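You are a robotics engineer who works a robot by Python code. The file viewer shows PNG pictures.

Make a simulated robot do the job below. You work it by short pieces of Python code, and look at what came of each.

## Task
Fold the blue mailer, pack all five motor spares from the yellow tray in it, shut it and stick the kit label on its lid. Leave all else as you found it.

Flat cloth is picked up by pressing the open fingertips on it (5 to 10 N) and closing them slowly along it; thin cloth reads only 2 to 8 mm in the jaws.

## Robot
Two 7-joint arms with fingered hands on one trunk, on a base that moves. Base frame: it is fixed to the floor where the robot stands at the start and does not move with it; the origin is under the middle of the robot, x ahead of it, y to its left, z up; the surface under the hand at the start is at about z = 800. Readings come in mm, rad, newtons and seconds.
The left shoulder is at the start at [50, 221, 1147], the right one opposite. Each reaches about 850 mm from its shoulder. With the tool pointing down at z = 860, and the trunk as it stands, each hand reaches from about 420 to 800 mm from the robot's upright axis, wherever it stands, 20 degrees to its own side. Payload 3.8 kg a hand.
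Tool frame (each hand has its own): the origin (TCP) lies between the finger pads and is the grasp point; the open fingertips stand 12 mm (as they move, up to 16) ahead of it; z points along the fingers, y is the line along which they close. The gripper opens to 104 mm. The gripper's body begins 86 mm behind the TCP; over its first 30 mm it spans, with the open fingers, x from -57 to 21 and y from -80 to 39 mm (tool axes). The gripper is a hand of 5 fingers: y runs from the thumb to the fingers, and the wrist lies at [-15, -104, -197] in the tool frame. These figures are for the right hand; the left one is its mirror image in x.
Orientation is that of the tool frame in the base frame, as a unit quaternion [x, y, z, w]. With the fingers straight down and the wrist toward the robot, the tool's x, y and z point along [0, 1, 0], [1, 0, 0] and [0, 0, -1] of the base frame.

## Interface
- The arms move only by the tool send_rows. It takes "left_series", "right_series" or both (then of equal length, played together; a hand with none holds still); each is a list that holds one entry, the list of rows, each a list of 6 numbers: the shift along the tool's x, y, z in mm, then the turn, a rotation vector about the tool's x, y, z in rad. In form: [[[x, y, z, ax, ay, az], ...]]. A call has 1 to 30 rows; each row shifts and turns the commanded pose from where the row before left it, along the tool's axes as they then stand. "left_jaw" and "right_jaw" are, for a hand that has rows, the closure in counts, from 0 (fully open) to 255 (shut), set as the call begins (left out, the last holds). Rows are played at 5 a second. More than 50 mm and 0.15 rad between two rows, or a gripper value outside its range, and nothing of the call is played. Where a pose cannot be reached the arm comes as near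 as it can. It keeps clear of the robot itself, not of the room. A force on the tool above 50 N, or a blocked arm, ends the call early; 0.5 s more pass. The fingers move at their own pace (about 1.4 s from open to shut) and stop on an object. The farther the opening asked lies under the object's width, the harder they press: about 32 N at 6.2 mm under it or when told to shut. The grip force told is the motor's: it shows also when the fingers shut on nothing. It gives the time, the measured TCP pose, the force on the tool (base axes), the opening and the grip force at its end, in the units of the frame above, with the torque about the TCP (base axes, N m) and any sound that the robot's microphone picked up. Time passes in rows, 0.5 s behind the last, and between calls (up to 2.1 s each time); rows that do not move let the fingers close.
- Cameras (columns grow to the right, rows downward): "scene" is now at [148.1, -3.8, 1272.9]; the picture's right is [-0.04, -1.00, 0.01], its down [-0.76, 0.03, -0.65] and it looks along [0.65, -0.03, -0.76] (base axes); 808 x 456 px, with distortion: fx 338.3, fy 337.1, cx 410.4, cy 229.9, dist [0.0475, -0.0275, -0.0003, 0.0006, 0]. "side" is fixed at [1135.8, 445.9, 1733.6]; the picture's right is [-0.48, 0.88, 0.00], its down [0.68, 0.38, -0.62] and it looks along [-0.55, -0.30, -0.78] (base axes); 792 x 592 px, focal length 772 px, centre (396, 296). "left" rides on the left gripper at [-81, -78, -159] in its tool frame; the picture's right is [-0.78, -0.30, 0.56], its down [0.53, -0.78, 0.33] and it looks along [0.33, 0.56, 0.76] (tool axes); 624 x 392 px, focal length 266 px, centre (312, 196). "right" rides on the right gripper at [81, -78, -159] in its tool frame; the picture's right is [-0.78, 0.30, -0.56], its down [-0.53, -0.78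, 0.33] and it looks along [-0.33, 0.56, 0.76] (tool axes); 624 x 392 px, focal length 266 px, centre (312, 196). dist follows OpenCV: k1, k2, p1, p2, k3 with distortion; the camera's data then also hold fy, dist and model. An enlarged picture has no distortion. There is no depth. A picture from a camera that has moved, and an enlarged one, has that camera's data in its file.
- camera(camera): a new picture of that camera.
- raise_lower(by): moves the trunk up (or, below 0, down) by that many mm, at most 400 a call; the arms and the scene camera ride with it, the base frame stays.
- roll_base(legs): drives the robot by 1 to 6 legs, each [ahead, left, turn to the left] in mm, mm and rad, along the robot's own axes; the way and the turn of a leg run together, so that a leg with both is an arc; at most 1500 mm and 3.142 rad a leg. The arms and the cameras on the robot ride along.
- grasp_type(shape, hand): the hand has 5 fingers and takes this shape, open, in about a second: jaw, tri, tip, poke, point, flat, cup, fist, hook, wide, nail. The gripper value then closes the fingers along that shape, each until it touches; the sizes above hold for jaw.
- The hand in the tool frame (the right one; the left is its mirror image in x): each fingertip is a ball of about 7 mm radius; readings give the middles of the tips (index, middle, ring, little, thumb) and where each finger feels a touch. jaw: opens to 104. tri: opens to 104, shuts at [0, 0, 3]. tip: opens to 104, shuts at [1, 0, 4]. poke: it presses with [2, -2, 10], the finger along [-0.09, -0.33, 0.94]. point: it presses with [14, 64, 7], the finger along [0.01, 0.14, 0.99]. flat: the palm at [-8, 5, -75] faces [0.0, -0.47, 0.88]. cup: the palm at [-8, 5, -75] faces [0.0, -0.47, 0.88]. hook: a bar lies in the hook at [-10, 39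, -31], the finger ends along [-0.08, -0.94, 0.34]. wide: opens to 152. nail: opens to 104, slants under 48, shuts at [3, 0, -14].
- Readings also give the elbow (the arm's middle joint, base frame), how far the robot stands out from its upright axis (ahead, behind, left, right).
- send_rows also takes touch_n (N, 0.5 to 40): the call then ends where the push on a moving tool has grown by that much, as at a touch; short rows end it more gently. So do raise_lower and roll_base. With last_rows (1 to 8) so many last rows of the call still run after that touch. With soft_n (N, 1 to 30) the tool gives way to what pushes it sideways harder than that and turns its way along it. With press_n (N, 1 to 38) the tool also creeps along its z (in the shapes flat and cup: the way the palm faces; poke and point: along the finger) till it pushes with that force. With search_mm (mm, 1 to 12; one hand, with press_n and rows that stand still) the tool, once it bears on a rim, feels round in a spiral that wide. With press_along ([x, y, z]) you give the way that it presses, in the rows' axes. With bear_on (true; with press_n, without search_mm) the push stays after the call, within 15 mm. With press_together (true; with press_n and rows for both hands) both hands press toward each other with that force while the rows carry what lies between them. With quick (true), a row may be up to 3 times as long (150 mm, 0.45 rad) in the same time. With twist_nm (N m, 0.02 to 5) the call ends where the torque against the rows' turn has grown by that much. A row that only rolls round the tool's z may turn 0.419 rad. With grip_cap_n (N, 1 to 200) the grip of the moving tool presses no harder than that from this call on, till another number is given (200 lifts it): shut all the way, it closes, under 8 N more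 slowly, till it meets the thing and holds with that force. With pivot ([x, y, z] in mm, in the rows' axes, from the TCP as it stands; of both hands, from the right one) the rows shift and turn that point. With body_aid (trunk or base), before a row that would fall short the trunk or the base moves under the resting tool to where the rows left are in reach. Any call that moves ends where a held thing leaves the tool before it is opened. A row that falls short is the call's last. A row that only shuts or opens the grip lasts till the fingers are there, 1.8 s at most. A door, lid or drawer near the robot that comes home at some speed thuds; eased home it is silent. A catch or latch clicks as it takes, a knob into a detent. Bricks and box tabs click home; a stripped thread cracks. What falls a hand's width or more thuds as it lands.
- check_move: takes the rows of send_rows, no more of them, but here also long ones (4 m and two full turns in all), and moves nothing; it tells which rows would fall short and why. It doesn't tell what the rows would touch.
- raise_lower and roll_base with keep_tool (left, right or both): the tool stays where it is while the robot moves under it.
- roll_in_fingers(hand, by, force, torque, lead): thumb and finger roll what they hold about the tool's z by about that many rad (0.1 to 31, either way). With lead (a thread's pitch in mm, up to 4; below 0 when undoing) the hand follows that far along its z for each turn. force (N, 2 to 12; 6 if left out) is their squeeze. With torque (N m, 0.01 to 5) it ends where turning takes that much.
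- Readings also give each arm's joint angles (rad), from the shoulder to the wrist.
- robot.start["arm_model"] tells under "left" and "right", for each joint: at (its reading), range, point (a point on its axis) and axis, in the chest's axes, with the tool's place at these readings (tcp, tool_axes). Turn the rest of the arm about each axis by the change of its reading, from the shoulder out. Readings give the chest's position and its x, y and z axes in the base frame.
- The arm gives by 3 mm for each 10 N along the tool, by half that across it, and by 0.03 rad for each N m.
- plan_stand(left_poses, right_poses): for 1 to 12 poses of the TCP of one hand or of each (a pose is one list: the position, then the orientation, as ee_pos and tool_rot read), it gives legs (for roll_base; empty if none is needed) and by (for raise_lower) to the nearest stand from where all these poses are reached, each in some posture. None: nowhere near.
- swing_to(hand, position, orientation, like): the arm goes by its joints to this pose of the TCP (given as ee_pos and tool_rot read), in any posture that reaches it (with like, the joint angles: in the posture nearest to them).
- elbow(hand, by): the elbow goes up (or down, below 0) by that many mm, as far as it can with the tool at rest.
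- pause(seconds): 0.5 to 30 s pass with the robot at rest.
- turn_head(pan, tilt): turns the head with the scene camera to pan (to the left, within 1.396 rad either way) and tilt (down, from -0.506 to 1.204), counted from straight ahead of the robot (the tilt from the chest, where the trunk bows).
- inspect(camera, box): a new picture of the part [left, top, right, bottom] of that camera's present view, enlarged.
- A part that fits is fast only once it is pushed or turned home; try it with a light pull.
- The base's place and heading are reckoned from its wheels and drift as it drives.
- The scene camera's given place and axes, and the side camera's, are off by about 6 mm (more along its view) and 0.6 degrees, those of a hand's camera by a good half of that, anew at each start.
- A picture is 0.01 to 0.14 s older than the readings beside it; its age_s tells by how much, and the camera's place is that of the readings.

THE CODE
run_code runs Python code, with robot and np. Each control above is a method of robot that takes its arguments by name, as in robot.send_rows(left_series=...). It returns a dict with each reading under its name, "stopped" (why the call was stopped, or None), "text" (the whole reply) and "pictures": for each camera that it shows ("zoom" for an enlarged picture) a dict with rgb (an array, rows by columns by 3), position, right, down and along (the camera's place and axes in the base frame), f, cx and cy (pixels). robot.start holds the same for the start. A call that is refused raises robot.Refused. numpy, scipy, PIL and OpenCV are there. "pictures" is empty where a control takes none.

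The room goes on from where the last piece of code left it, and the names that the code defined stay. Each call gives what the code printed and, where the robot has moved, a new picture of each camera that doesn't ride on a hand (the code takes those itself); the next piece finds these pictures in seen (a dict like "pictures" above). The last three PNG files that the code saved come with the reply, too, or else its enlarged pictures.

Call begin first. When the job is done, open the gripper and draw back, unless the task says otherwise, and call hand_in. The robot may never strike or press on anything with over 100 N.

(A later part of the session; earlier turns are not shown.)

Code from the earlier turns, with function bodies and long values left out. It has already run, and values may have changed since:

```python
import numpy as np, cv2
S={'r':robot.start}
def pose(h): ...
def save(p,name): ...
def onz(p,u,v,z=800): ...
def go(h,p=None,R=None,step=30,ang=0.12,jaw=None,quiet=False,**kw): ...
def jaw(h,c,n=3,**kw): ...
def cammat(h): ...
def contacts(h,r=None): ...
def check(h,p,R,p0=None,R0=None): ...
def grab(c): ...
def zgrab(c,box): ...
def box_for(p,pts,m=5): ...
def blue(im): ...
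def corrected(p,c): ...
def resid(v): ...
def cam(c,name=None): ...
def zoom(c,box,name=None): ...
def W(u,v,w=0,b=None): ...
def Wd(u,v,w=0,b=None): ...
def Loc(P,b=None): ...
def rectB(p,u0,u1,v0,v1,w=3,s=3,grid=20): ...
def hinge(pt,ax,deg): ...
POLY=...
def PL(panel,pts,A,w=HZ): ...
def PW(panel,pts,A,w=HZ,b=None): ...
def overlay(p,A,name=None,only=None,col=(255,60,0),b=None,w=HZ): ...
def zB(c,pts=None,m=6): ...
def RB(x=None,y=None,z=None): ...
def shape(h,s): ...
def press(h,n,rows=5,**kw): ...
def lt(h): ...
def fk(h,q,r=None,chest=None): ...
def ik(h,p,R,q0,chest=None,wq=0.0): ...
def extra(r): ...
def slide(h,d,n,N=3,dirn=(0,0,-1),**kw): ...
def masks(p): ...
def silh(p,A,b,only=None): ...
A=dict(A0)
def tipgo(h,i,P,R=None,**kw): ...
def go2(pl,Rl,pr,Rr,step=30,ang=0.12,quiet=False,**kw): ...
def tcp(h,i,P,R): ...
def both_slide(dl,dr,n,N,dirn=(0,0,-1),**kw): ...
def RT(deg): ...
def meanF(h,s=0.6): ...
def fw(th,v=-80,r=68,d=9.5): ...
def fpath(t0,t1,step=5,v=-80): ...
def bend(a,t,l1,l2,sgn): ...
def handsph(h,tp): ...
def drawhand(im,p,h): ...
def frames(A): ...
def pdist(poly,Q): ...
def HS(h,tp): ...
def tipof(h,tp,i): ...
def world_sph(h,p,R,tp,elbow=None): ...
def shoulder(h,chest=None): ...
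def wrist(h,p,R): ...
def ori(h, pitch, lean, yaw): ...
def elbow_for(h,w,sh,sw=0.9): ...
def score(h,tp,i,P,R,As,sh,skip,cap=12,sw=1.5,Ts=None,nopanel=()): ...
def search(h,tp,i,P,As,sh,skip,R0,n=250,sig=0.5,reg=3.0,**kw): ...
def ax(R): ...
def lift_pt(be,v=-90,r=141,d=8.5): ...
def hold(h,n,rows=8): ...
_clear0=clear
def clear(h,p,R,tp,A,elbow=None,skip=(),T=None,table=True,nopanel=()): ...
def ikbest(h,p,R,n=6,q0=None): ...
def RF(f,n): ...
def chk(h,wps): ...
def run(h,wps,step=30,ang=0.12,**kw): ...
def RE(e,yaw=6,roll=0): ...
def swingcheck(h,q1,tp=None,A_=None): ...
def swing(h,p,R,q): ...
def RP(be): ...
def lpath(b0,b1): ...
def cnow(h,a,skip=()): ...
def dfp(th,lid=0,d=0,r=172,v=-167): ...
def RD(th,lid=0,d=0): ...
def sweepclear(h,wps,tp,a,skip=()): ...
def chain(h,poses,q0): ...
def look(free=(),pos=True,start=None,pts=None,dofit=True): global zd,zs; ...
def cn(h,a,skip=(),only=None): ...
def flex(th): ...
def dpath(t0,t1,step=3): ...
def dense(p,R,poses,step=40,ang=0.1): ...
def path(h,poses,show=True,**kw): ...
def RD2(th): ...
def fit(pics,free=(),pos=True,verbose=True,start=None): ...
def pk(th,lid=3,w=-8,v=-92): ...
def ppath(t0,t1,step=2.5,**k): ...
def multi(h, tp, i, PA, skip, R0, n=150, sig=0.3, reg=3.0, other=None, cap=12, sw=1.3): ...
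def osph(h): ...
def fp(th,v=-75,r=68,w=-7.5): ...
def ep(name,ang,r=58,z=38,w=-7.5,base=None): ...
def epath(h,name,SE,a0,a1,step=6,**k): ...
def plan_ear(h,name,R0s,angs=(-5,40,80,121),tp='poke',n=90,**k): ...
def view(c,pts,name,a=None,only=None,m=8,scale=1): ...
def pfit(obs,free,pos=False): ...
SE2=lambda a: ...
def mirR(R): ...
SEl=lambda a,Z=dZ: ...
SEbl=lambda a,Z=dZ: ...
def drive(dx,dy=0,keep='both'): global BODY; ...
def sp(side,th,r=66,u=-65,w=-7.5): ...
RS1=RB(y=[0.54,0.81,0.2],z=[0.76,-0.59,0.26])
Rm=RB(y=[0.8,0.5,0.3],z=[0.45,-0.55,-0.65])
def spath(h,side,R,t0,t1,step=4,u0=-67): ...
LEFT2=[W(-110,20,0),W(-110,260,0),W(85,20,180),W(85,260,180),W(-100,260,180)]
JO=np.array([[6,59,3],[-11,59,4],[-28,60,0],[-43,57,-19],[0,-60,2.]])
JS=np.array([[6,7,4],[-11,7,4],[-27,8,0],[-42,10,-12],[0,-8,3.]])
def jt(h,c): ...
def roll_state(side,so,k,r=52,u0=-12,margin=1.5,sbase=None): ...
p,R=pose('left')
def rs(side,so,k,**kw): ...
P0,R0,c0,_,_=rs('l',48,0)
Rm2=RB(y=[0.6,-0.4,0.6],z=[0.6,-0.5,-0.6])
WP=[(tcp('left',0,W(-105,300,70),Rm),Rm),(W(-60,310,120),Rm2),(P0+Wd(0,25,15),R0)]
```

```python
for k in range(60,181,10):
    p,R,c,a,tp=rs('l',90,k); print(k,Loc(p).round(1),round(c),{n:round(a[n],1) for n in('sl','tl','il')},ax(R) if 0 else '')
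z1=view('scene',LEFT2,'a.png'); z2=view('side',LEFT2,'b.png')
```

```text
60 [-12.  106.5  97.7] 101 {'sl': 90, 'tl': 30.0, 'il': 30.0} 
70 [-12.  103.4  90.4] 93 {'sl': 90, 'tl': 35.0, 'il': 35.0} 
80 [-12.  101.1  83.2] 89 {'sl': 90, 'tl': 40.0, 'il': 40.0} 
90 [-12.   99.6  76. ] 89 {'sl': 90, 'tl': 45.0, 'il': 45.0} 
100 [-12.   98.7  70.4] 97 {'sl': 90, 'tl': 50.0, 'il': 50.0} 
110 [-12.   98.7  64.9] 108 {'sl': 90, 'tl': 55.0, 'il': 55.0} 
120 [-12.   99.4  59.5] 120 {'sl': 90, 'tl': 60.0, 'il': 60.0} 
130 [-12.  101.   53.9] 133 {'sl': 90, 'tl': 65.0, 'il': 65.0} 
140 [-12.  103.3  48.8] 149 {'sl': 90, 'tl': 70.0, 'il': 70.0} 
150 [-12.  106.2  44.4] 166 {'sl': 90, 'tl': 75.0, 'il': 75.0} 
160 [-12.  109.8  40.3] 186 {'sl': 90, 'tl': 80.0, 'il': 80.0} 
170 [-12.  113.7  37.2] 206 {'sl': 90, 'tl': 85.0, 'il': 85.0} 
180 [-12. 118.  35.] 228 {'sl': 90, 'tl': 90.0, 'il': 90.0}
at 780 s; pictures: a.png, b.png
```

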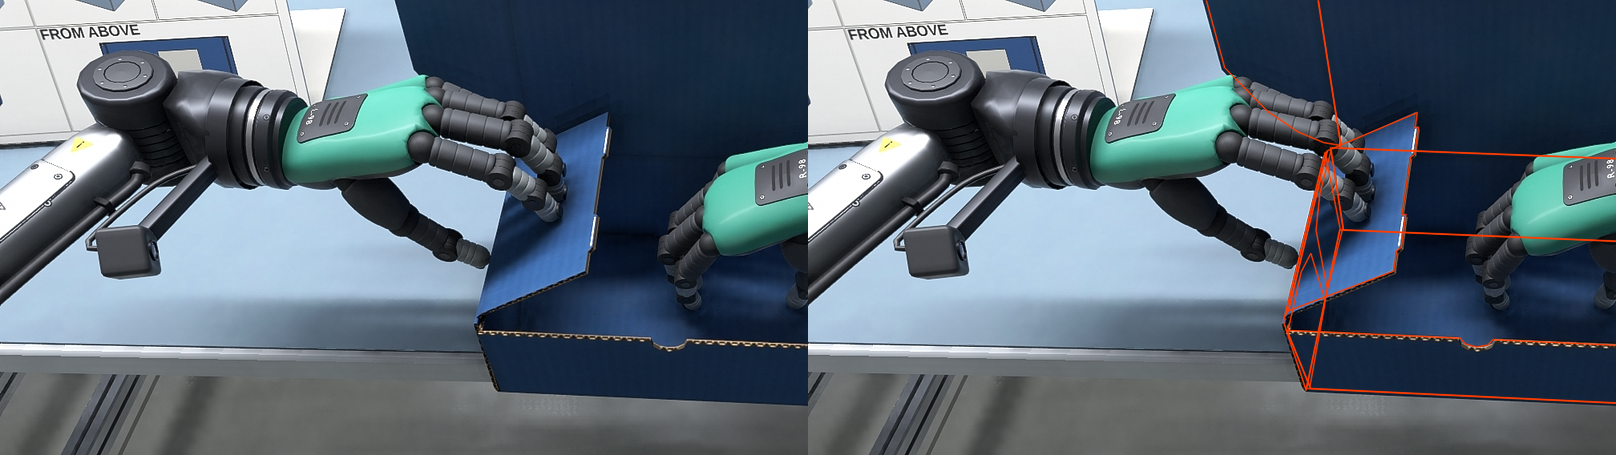

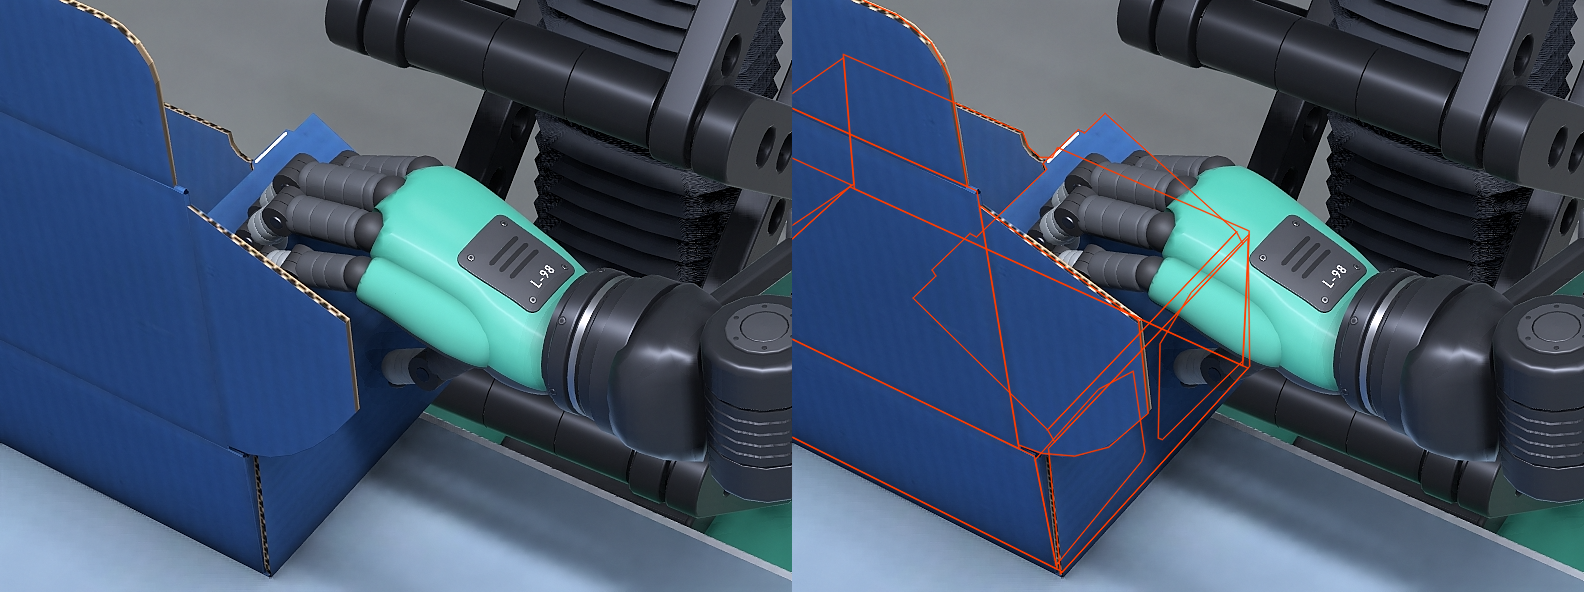

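```python
def rstep(side,k,so=90,dc=0,**kw):
    h='left' if side=='l' else 'right'
    p,R,c,a,tp=rs(side,so,k)
    r=path(h,[(p,R)],show=False,**{h+'_jaw':int(c+dc)},**kw)
    print(k,'F',RB([1,0,0],[0,1,0]).inv().apply(r[h+'_wrist_force']).round(1) if 0 else r[h+'_wrist_force'],'w',r[h+'_width'],'g',r[h+'_grasp_force'],[i for i,t in enumerate(r[h+'_touch']) if t is not None and t!='-'], r['stopped'], r.get('sound'))
    for n in ('s','t','i'): A[n+side]=a[n+side]
    return r
for k in (75,90,105):
    r=rstep('l',k)
lt('left')
z1=view('scene',LEFT2,'a.png'); z2=view('side',LEFT2,'b.png')
```

```text
> right_still pressing with: 24
75 F [0.6, 0.8, 0.7] w 65.7 g 0.1 [1] None None
  > right_still pressing with: 24
90 F [0.4, 0.0, 2.1] w 65.7 g 0.0 [1] None None
  > right_still pressing with: 24
105 F [-1.3, 0.2, 1.9] w 62.5 g 0.1 [0, 1] None None
left tips [[-19.1, 65.3, 81.5], [-1.0, 63.5, 81.3], [15.6, 66.0, 85.7], [31.4, 69.4, 96.5], [-12.2, 134.3, 47.5]] touch [[-18.7, 65.7, 75.6], [1.7, 62.0, 75.3], None, None, None]
at 782 s; pictures: scene, side, a.png, b.png
```

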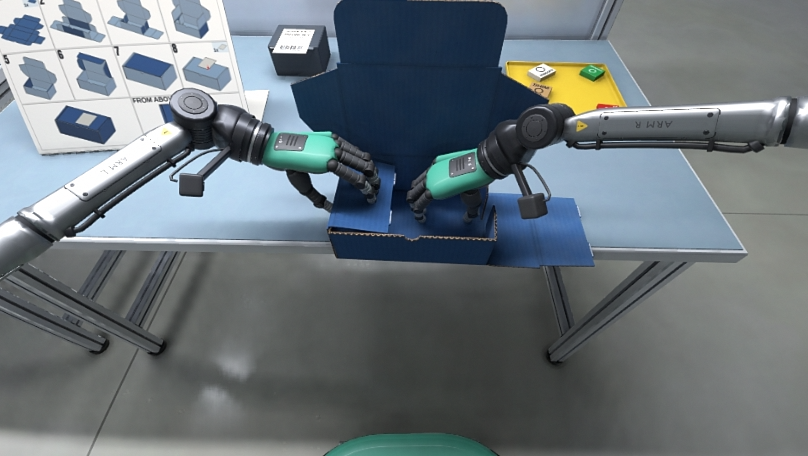

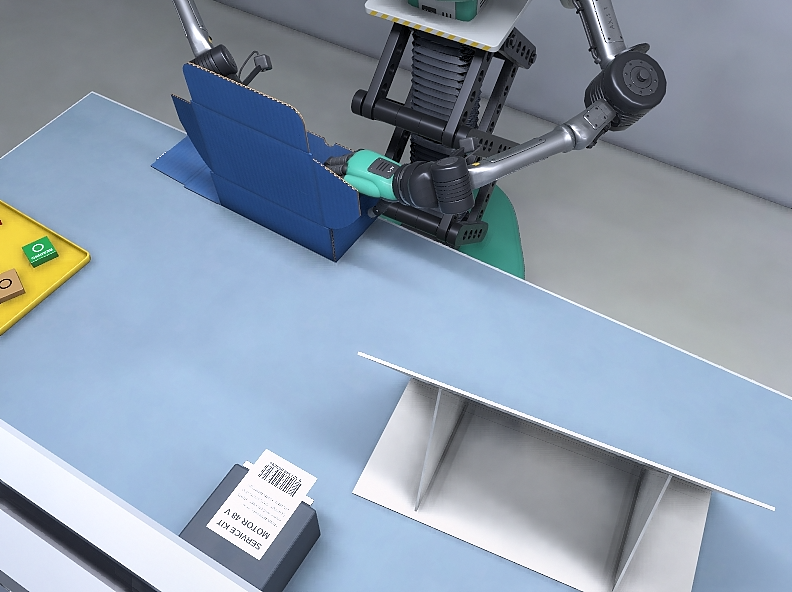

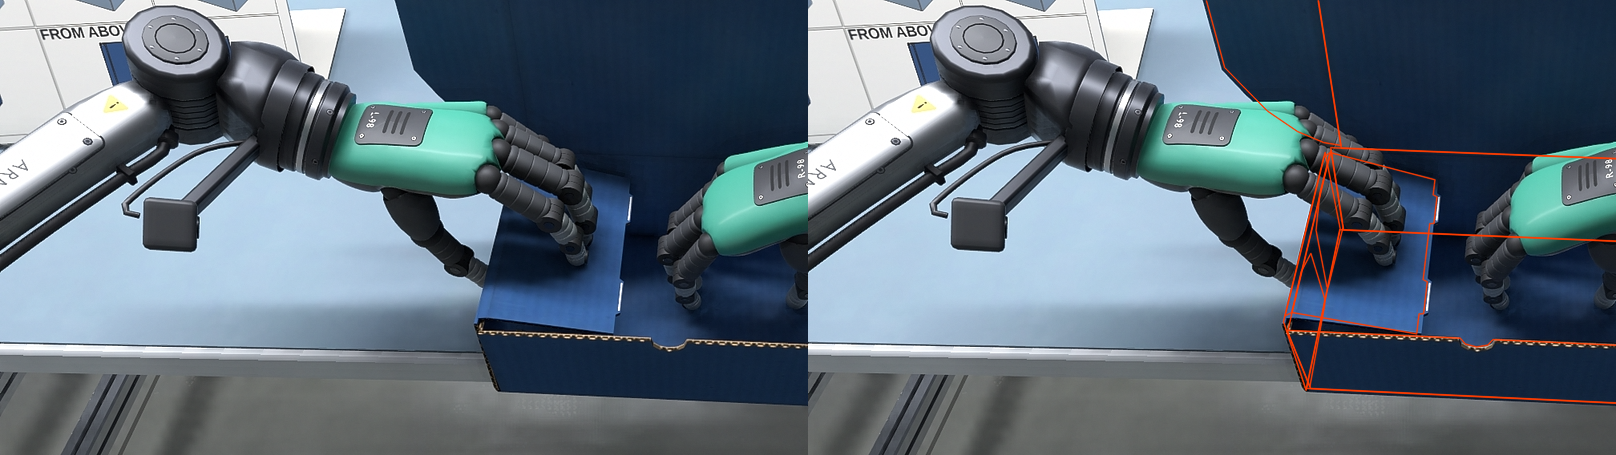

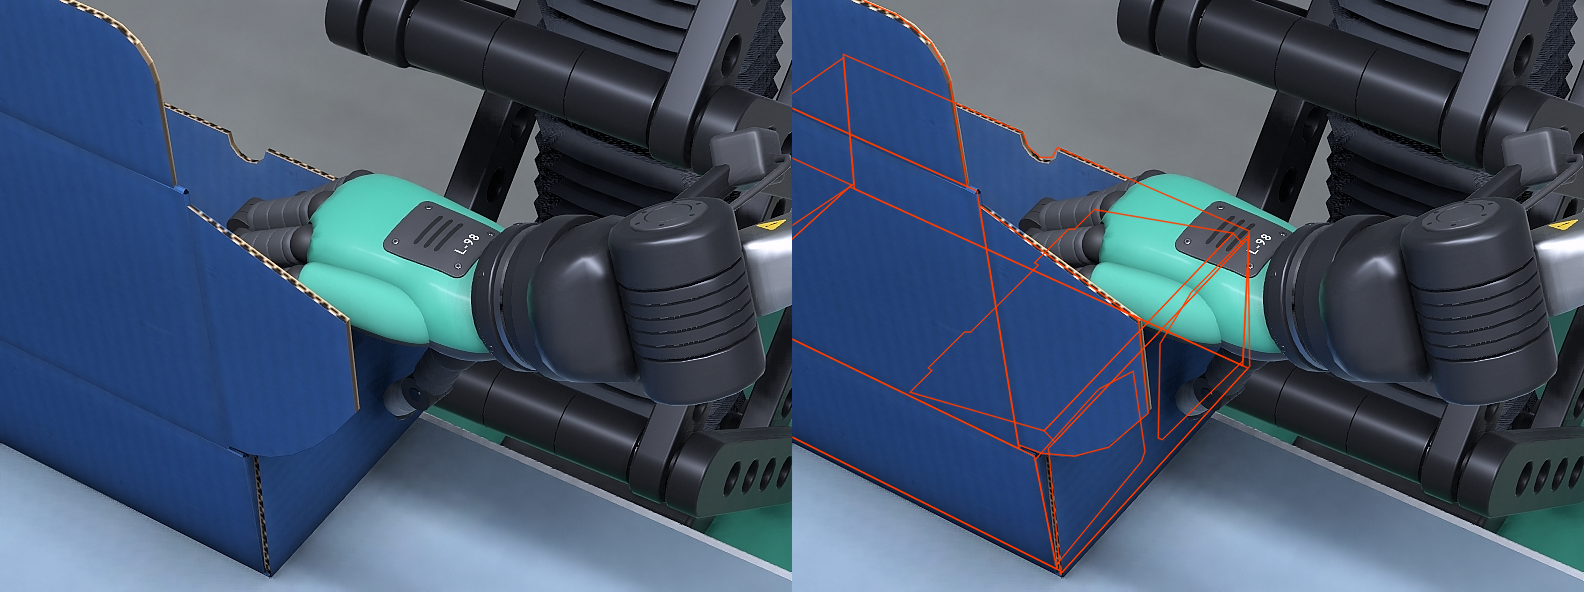

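```python
for k in (118,130,140,150):
    r=rstep('l',k)
lt('left')
z1=view('scene',LEFT2,'a.png'); z2=cam('right'); save(z2,'b.png')
```

```text
> right_still pressing with: 24
118 F [-1.1, -0.9, 1.3] w 54.7 g 0.0 [0, 1] None None
  > right_still pressing with: 24
130 F [0.4, 0.0, 2.2] w 48.1 g 4.9 [0, 1, 2, 4] None None
  > right_still pressing with: 24
140 F [-0.5, -0.7, 2.8] w 41.3 g 3.9 [0, 1, 4] None None
  > right_still pressing with: 24
150 F [2.5, 1.2, 1.5] w 36.2 g 10.0 [0, 4] None None
left tips [[-18.8, 85.1, 43.5], [-1.9, 83.6, 44.0], [14.3, 84.7, 47.6], [29.4, 86.3, 59.0], [-12.7, 127.8, 39.7]] touch [[-17.9, 89.3, 40.9], None, None, None, [-11.8, 121.3, 40.6]]
at 786 s; pictures: scene, side, a.png, b.png
```

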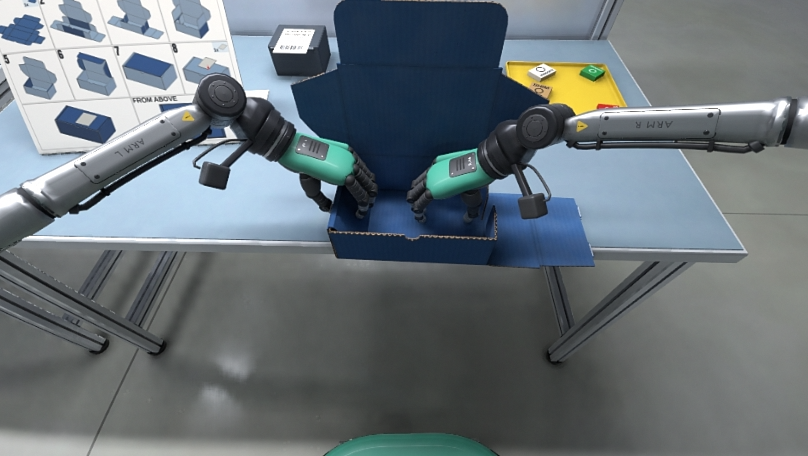

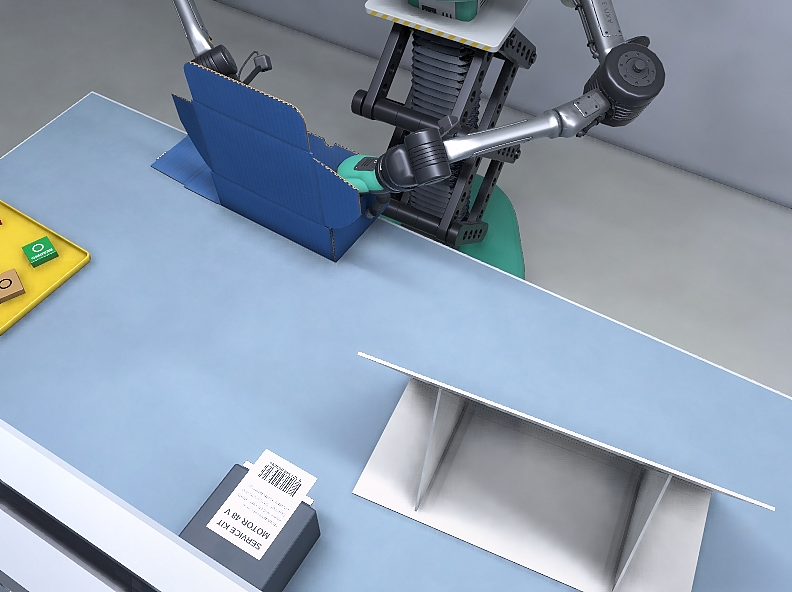

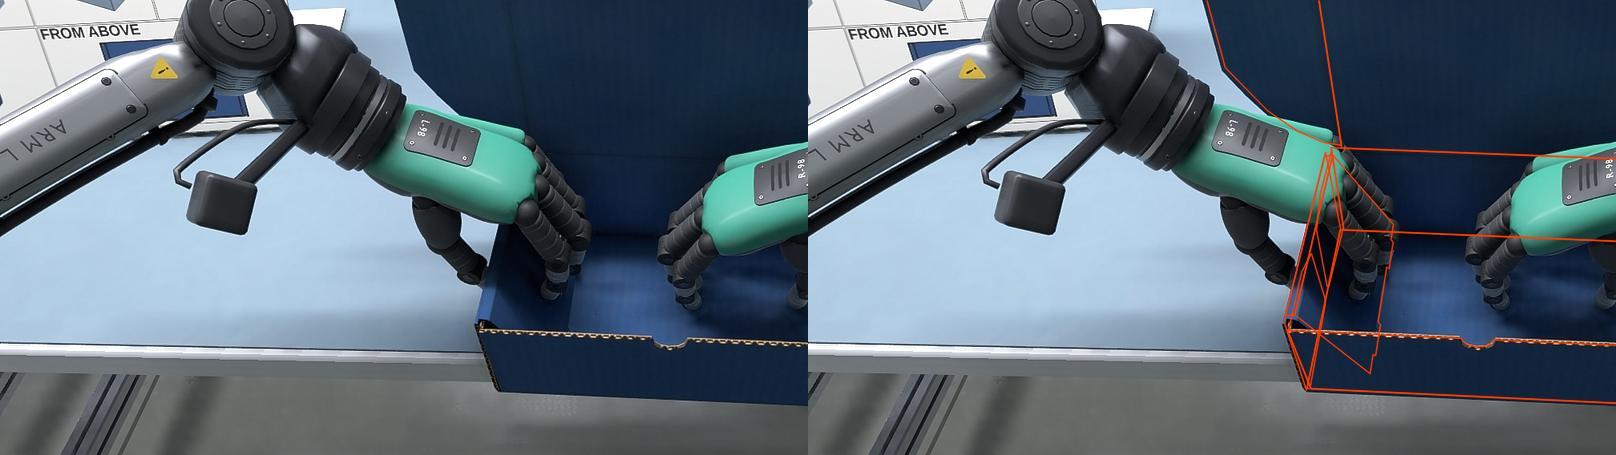

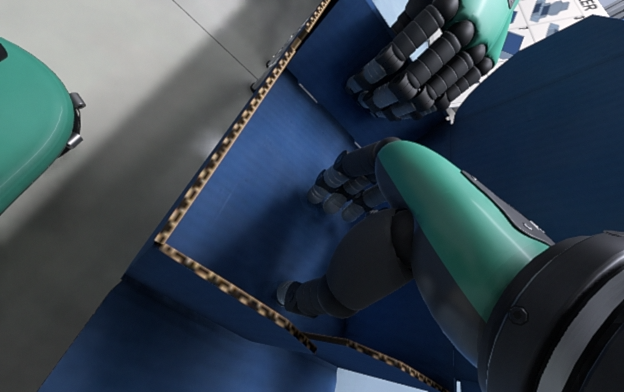

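```python
for k in (160,170):
    r=rstep('l',k,grip_cap_n=30)
lt('left')
z1=view('scene',LEFT2,'a.png'); z2=zoom('right',[240,0,480,170],'b.png')
```

```text
> right_still pressing with: 24
160 F [0.6, 4.9, 4.9] w 28.0 g 8.3 [0, 1, 4] None None
  > right_still pressing with: 24
170 F [0.2, 2.5, 9.9] w 24.2 g 24.4 [0, 1, 2, 4] None None
left tips [[-16.8, 93.7, 40.0], [-0.3, 92.7, 39.8], [15.4, 92.7, 43.0], [31.8, 94.0, 54.4], [-11.6, 126.4, 39.2]] touch [[-17.6, 96.8, 38.1], [-0.4, 98.2, 38.5], [15.4, 98.9, 40.3], None, [-11.8, 120.4, 38.5]]
at 787 s; pictures: scene, side, a.png, b.png
```

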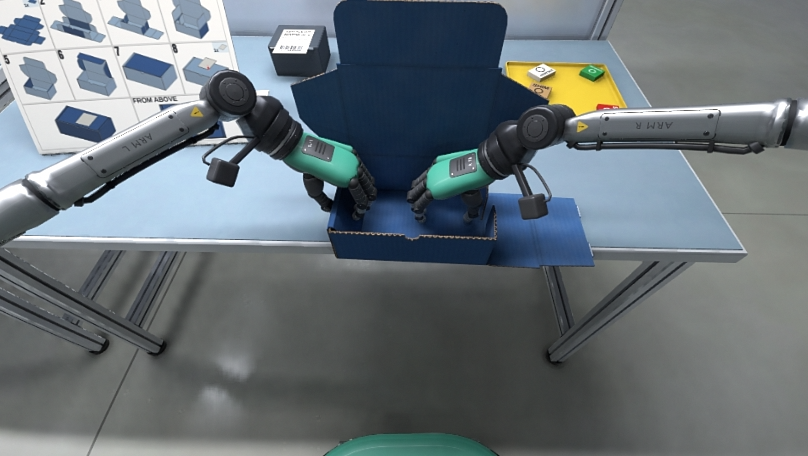

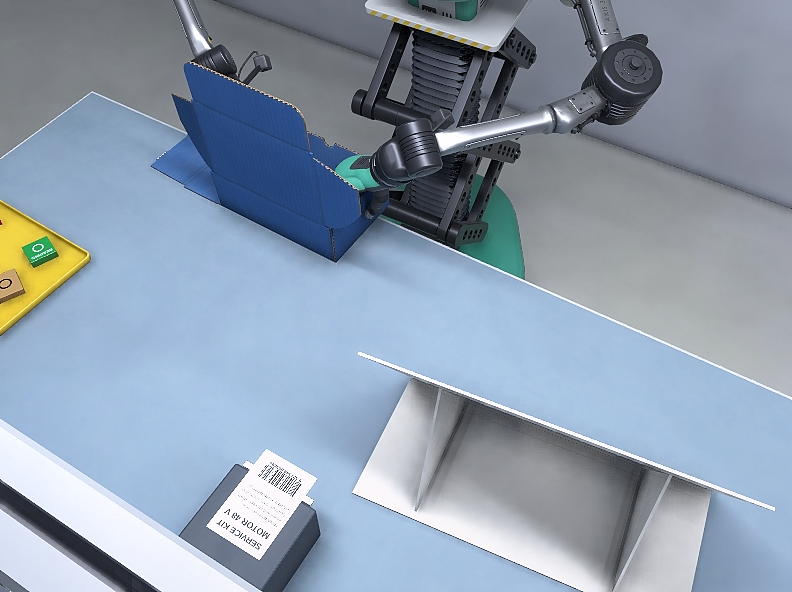

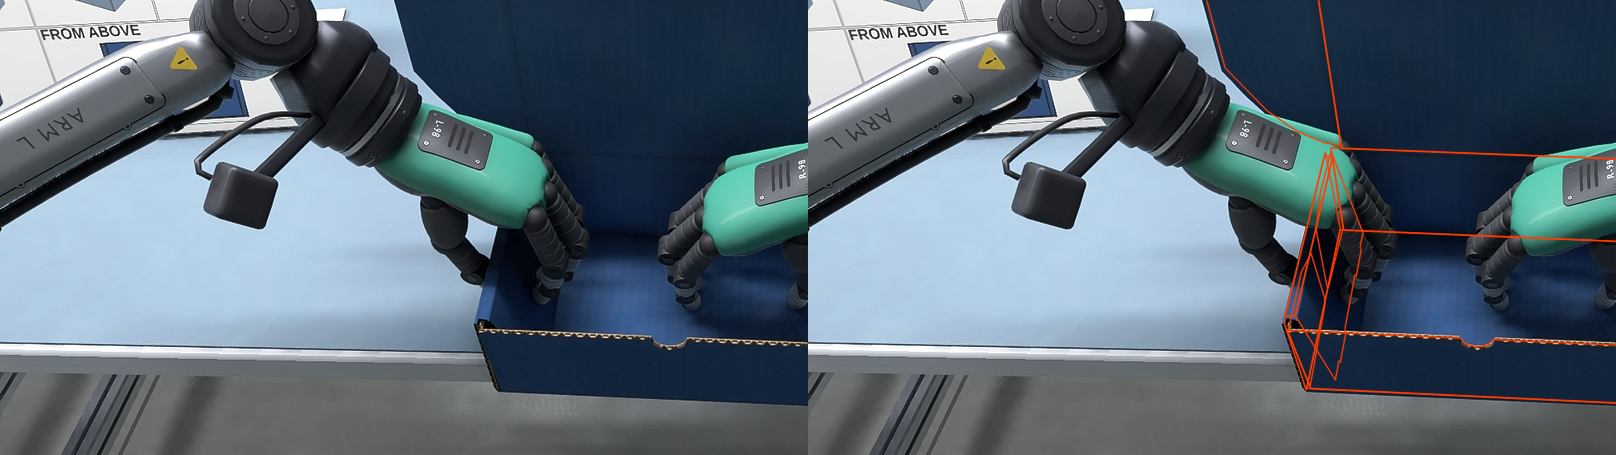

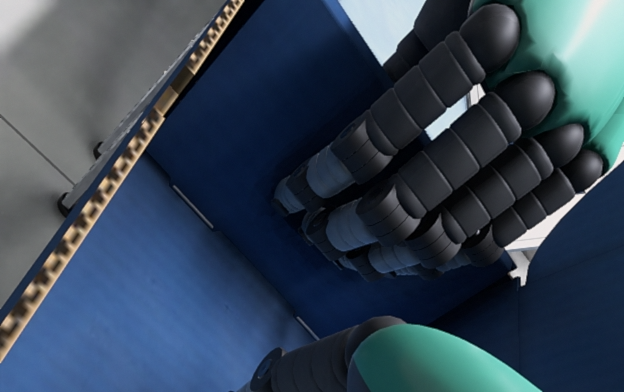

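```python
p,R=pose('left');print(Loc(p))
p2,R2,c,a,tp=rs('l',90,180)
r=path('left',[(p+[0,0,2.5],R)],show=False); print(r['left_wrist_force'],r['left_width'],r['left_grasp_force'])
r=path('left',[(W(-12,115,40.5),R2)],show=False,left_jaw=235); print(r['left_wrist_force'],r['left_width'],r['left_grasp_force'])
r=jaw('left',235,4); print(r['left_wrist_force'],r['left_width'],r['left_grasp_force']);extra(r)
lt('left')
z1=view('scene',LEFT2,'a.png'); z2=zoom('right',[240,0,480,170],'b.png')
```

```text
[-11.28494041 111.29911329  41.2       ]
  > right_still pressing with: 24
[2.2, 1.7, 7.2] 22.7 15.7
  > right_still pressing with: 24
[1.2, -2.4, 8.4] 19.6 29.7
[0.7, -2.1, 8.1] 19.6 30.4
  > left_mean force: [1.34, -2.09, 9.0]
  > right_mean force: [0.16, -1.06, 23.05]
  > right_still pressing with: 24
left tips [[-19.0, 95.5, 38.5], [-2.7, 96.5, 38.8], [14.3, 96.7, 41.5], [29.0, 96.7, 53.6], [-13.6, 127.6, 39.0]] touch [[-18.3, 100.7, 36.6], [-2.4, 99.4, 36.4], [13.8, 101.1, 41.0], None, [-12.3, 122.9, 39.4]]
at 789 s; pictures: scene, side, a.png, b.png
```

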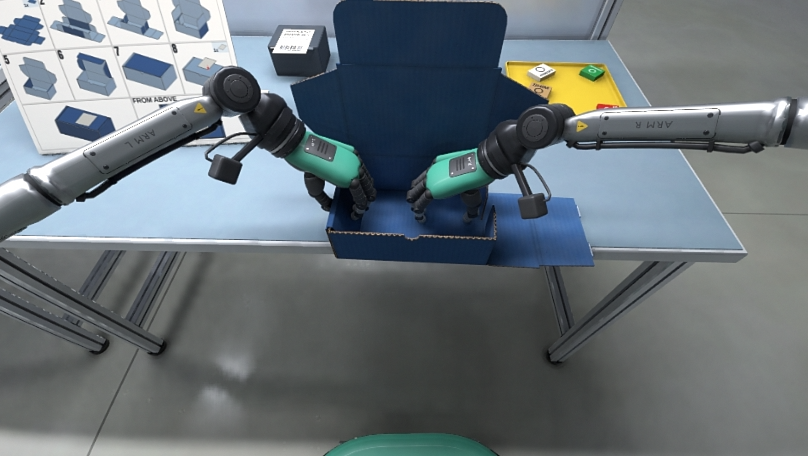

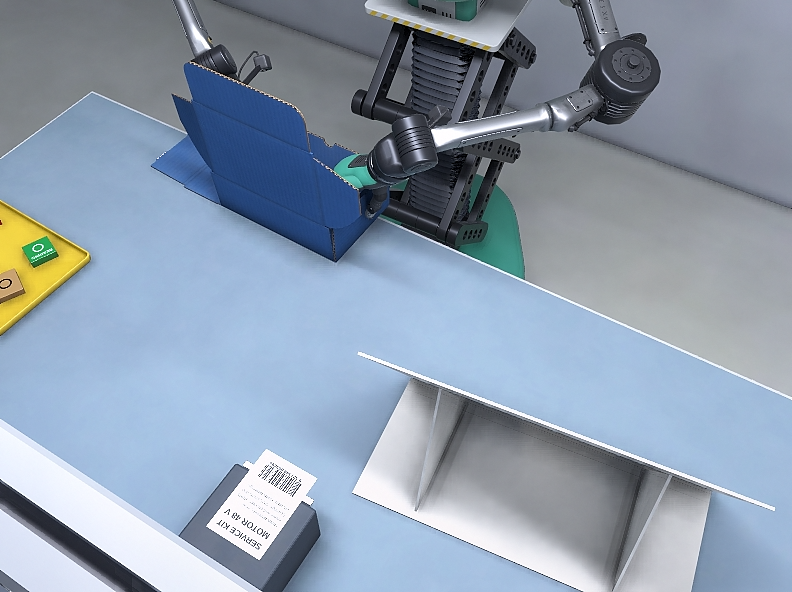

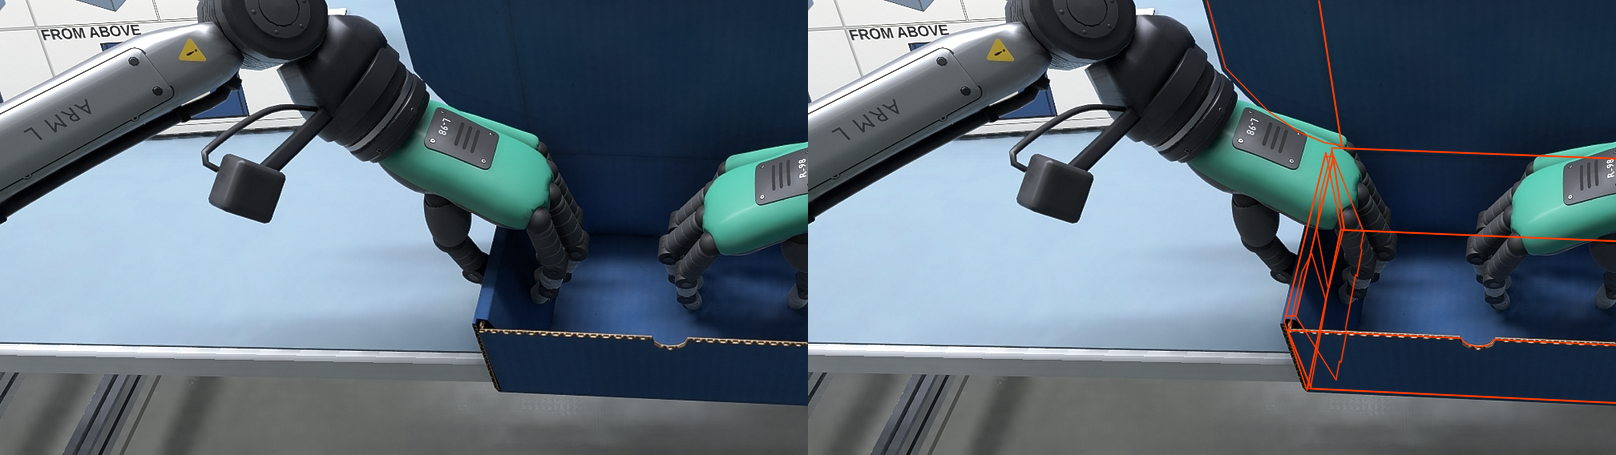

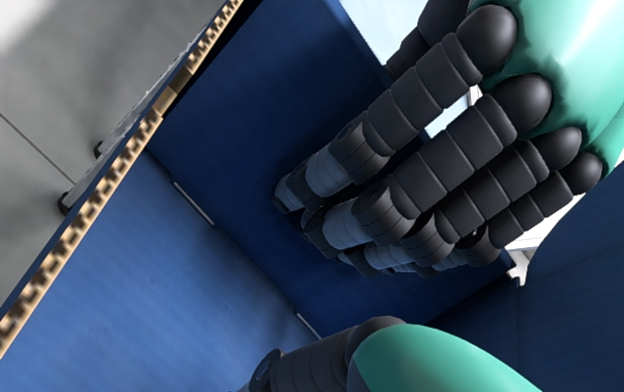

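```python
z2=zoom('right',[290,50,400,160],'b.png')
print(z2['rgb'].shape)
z1=zB('scene',[W(-80,130,0),W(-80,70,0),W(80,70,0),W(80,130,90),W(-80,130,90)],4);save(z1,'a.png')
print(z1['rgb'].shape)
z3=cam('left','c.png')
```

```text
(392, 624, 3)
(455, 808, 3)
at 789 s; pictures: b.png, a.png, c.png
```

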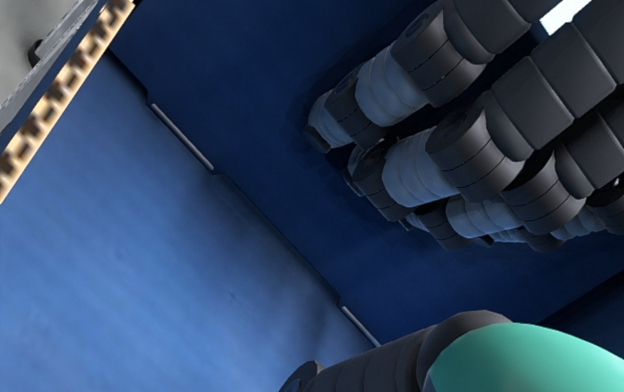

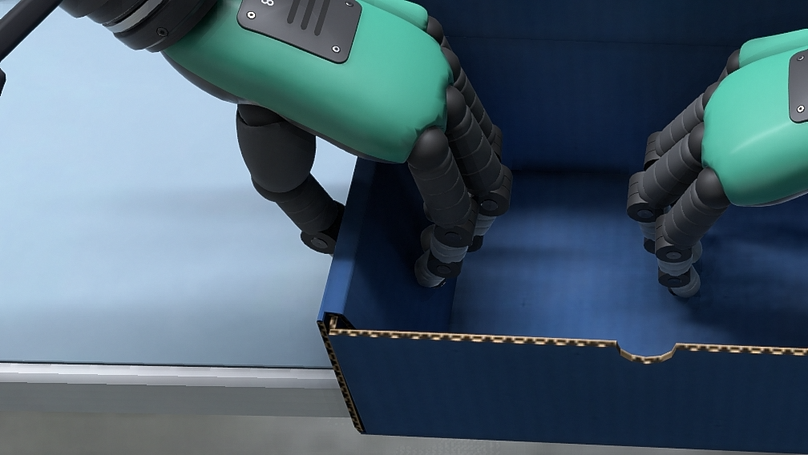

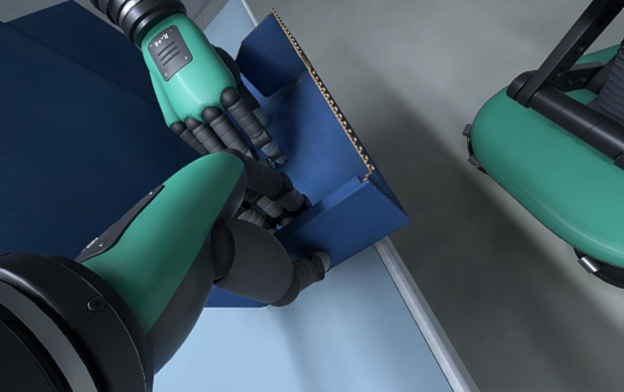

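```python
for uv in [(150,105),(211,170),(343,309),(378,343)]: print(Loc(onz(z2,*uv,803.5)).round(1))
print(Loc(onz(z1,455,300,806)).round(1))
z3=zoom('left',[320,150,420,230],'c.png')
z1=zB('scene',[W(-85,130,60),W(-85,100,60),W(-70,100,95),W(-70,130,95)],4);overlay(z1,dict(A,sl=89,tl=85,il=80),'a.png',only=['sl','tl','il','f'])
```

```text
[-51.7  92.2   3.5]
[-27.6  92.2   3.5]
[31.8 92.7  3.5]
[49.2 94.   3.5]
[-10.2  89.2   6. ]
at 789 s; pictures: c.png, a.png
```

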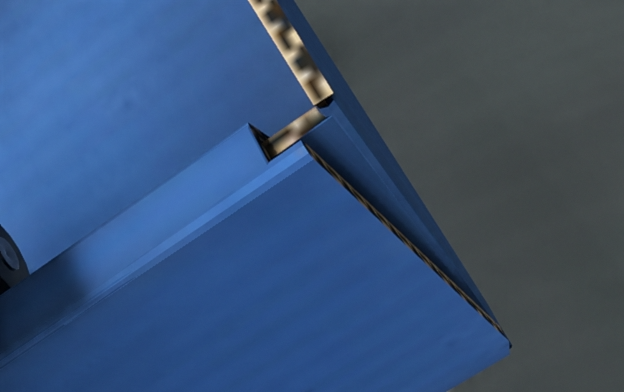

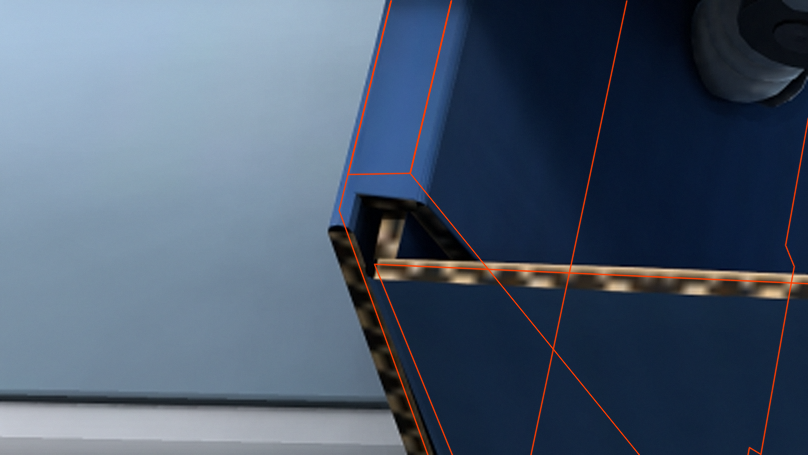

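```python
R2=rs('l',90,180)[1]
a=dict(A,sl=90,tl=88,il=80)
for w in (35,28,22,18,14):
  for psi in (0,10,-8):
    ps=np.radians(psi);R=RB(y=[0,-np.cos(ps),np.sin(ps)],z=[0,-np.sin(ps),-np.cos(ps)])
    out=[]
    for v,c in((102,150),(116,225)):
        p=W(-12,v,w);el=elbow_for('left',wrist('left',p,R),shoulder('left'),1.3)
        out.append([ (n,round(_clear0('left',p,R,jt('left',c),a,el,(),table=False,nopanel=[k for k in POLY if k!=n])[0],1)) for n in('tl','dl','b','f')])
    print(w,psi,out)
```

```text
35 0 [[('tl', 7.6), ('dl', 43.3), ('b', 40.9), ('f', 50.7)], [('tl', 6.8), ('dl', 42.4), ('b', 40.8), ('f', 50.4)]]
35 10 [[('tl', 14.9), ('dl', 42.4), ('b', 41.5), ('f', 51.3)], [('tl', 5.5), ('dl', 42.3), ('b', 41.2), ('f', 50.8)]]
35 -8 [[('tl', 3.9), ('dl', 44.9), ('b', 40.4), ('f', 50.1)], [('tl', 1.9), ('dl', 43.0), ('b', 40.4), ('f', 49.9)]]
28 0 [[('tl', 5.5), ('dl', 43.0), ('b', 40.3), ('f', 50.0)], [('tl', 4.5), ('dl', 42.0), ('b', 40.1), ('f', 49.8)]]
28 10 [[('tl', 14.3), ('dl', 42.0), ('b', 40.9), ('f', 50.7)], [('tl', 1.6), ('dl', 41.9), ('b', 40.5), ('f', 50.2)]]
28 -8 [[('tl', -0.8), ('dl', 44.5), ('b', 39.7), ('f', 49.5)], [('tl', -2.6), ('dl', 42.6), ('b', 39.7), ('f', 49.3)]]
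22 0 [[('tl', 5.1), ('dl', 42.6), ('b', 39.7), ('f', 49.5)], [('tl', 4.2), ('dl', 41.7), ('b', 39.5), ('f', 49.2)]]
22 10 [[('tl', 8.9), ('dl', 41.6), ('b', 40.3), ('f', 50.1)], [('tl', -1.1), ('dl', 41.6), ('b', 39.9), ('f', 49.7)]]
22 -8 [[('tl', -3.1), ('dl', 44.2), ('b', 39.1), ('f', 49.0)], [('tl', -4.3), ('dl', 42.3), ('b', 39.1), ('f', 48.8)]]
18 0 [[('tl', 3.2), ('dl', 42.4), ('b', 39.3), ('f', 49.2)], [('tl', 4.7), ('dl', 41.5), ('b', 39.1), ('f', 48.9)]]
18 10 [[('tl', 5.5), ('dl', 41.4), ('b', 39.9), ('f', 49.8)], [('tl', -4.5), ('dl', 41.4), ('b', 39.6), ('f', 49.4)]]
18 -8 [[('tl', -3.3), ('dl', 43.9), ('b', 38.8), ('f', 48.6)], [('tl', -3.9), ('dl', 42.1), ('b', 38.7), ('f', 48.4)]]
14 0 [[('tl', 2.0), ('dl', 42.2), ('b', 38.9), ('f', 48.8)], [('tl', 1.7), ('dl', 41.2), ('b', 38.7), ('f', 48.5)]]
14 10 [[('tl', 2.4), ('dl', 41.2), ('b', 39.5), ('f', 49.4)], [('tl', -6.8), ('dl', 41.2), ('b', 39.2), ('f', 49.0)]]
14 -8 [[('tl', -5.3), ('dl', 43.7), ('b', 38.4), ('f', 48.3)], [('tl', -2.9), ('dl', 41.9), ('b', 38.4), ('f', 48.1)]]
at 789 s; pictures: none, as the robot has not moved
```

```python
def st(h,r=None):
    r=r or S['r'];print(h,Loc(pose(h)[0]).round(1),'F',r[h+'_wrist_force'],'w',r[h+'_width'],'g',r[h+'_grasp_force'],[i for i,t in enumerate(r[h+'_touch']) if t is not None], r['stopped'] or '', [l for l in r['text'].split('\n') if 'sound' in l or 'click' in l or 'crack' in l])
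_extra=extra
def extra(r):
    for l in r['text'].split('\n'):
        if any(k in l for k in('sound','click','crack','thud','out of reach','short','stopped','left the','blocked')): print('  >',l)
r=path('left',[(W(-12,108,40),R2)],show=False,left_jaw=175);st('left')
r=path('left',[(W(-12,102,36),R2)],show=False,left_jaw=150);st('left')
r=path('left',[(W(-12,102,27),R2),(W(-12,102,19),R2)],show=False);st('left')
r=path('left',[(W(-12,107,19.5),R2)],show=False,left_jaw=180);st('left')
r=path('left',[(W(-12,111,21),R2)],show=False,left_jaw=205,grip_cap_n=200);st('left')
lt('left')
z2=zoom('right',[290,50,400,160],'b.png')
```

```text
left [-11.6 109.2  35.3] F [-0.9, 2.0, 2.5] w 25.0 g 0.0 [0, 1, 2, 4]  []
left [-12.8 100.6  36.1] F [-0.2, -0.2, 0.0] w 45.6 g 5.0 [0, 4]  []
left [-12.6 103.   20.4] F [0.4, 1.3, 1.3] w 37.1 g 0.5 [2, 4]  []
left [-11.2 108.3  16.7] F [0.3, 3.9, -0.5] w 31.6 g 20.4 [0, 1, 2, 4]  []
left [-12.6 113.4  18.7] F [0.9, 5.6, -1.2] w 22.5 g 25.4 [0, 1, 2, 4]  []
left tips [[-19.1, 95.9, 16.3], [-1.3, 96.6, 16.8], [13.8, 95.5, 19.2], [30.4, 94.4, 30.6], [-12.6, 126.6, 17.2]] touch [[-18.8, 101.4, 14.7], [-1.6, 101.4, 15.6], [13.9, 101.7, 17.2], None, [-12.7, 122.1, 16.6]]
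at 794 s; pictures: scene, side, b.png
```

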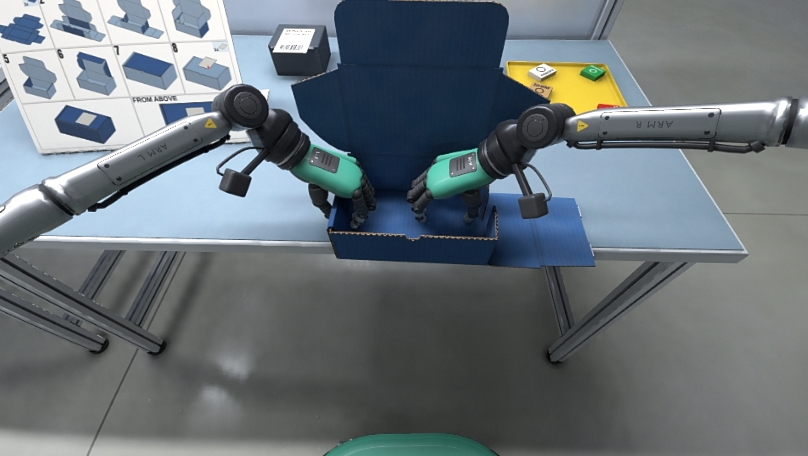

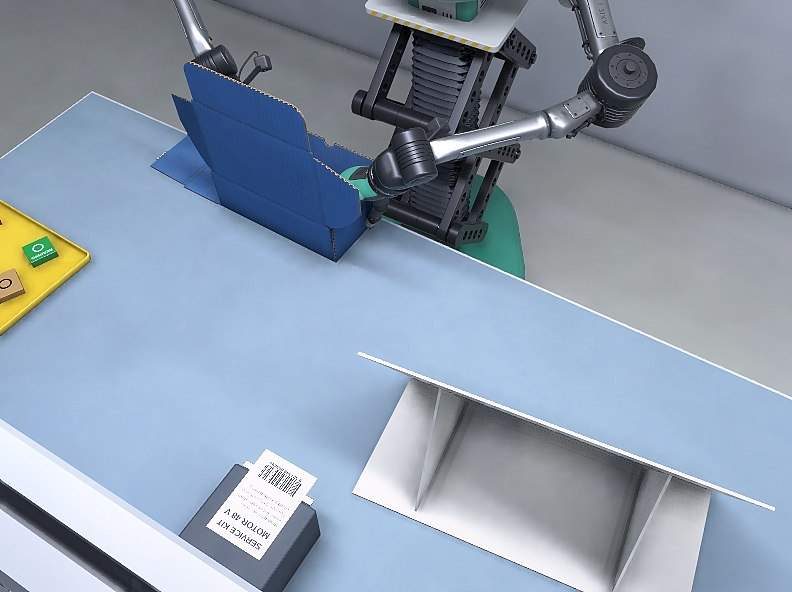

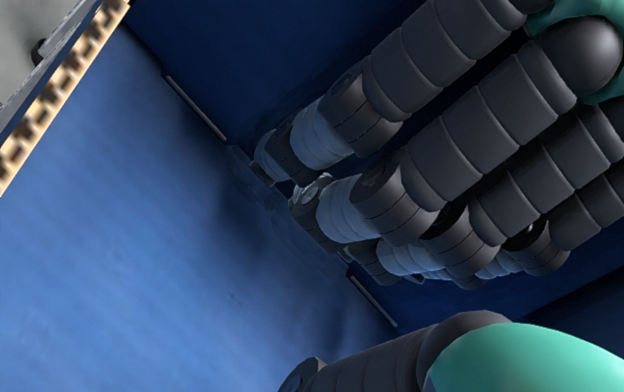

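```python
r=path('left',[(W(-12,115.5,20.5),R2)],show=False,left_jaw=230);st('left')
r=jaw('left',255,5);st('left');extra(r)
lt('left')
z2=zoom('right',[290,50,400,160],'b.png')
```

```text
left [-11.6 116.1  19.3] F [0.9, 9.1, -2.1] w 15.0 g 30.8 [0, 1, 2, 4]  []
left [-12.  115.3  19.9] F [1.2, 9.0, -0.1] w 7.7 g 32.6 [0, 1, 2, 4]  ['heard: click, click']
  > heard: click, click
left tips [[-18.3, 106.8, 17.8], [-2.0, 105.6, 17.6], [16.0, 105.3, 20.7], [31.2, 105.7, 32.2], [-13.4, 124.5, 19.0]] touch [[-19.0, 110.6, 17.5], [-1.4, 110.6, 17.5], [16.1, 110.1, 20.5], None, [-13.0, 120.4, 17.7]]
at 796 s; pictures: scene, side, b.png
```

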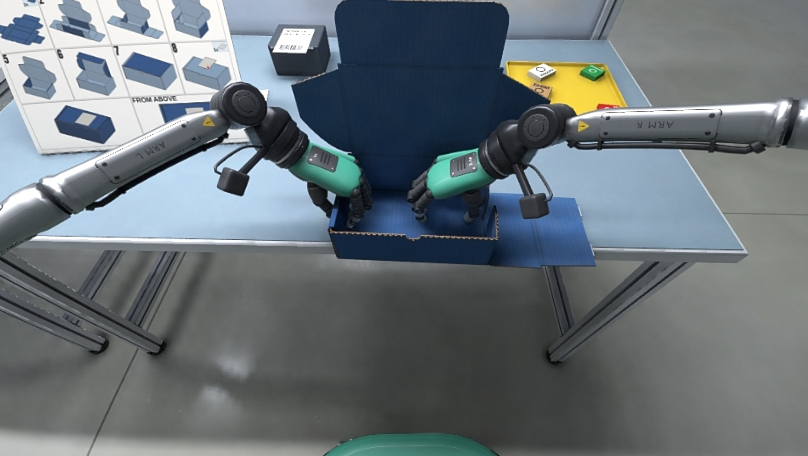

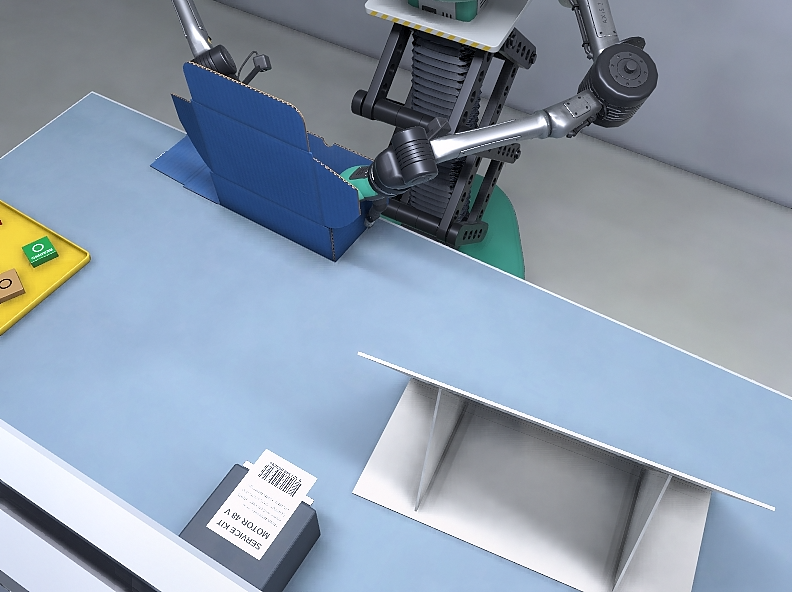

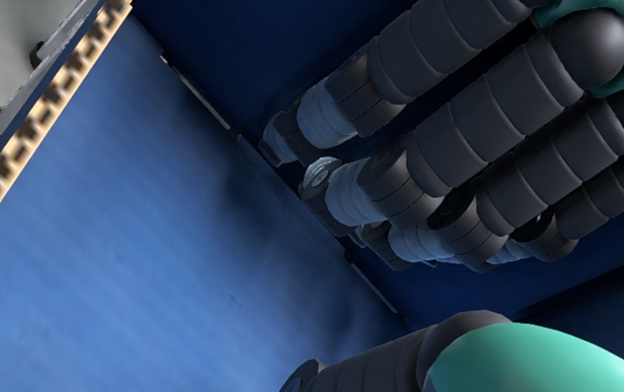

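```python
r=path('left',[(W(-12,117,20.5),R2)],show=False,left_jaw=150);r=jaw('left',150,2);st('left')
r=path('left',[(W(-12,117,60),R2),(W(-14,117,112),R2)],show=False);st('left')
z2=zoom('right',[290,40,410,160],'c.png')
A.update(sl=90,tl=90,il=90)
look(['f','b','lid','dr'],True,start=dict(f=88,b=88))
```

```text
> heard: click, click
Traceback (most recent call last):
  File "code110", line 1, in <module>
    r=path('left',[(W(-12,117,20.5),R2)],show=False,left_jaw=150);r=jaw('left',150,2);st('left')
                                                                                      ~~^^^^^^^^
  File "code108", line 2, in st
    r=r or S['r'];print(h,Loc(pose(h)[0]).round(1),'F',r[h+'_wrist_force'],'w',r[h+'_width'],'g',r[h+'_grasp_force'],[i for i,t in enumerate(r[h+'_touch']) if t is not None], r['stopped'] or '', [l for l in r['text'].split('\n') if 'sound' in l or 'click' in l or 'crack' in l])
                                                                                                                                             ~^^^^^^^^^^^^
KeyError: 'left_touch'
at 798 s; pictures: scene, side
```

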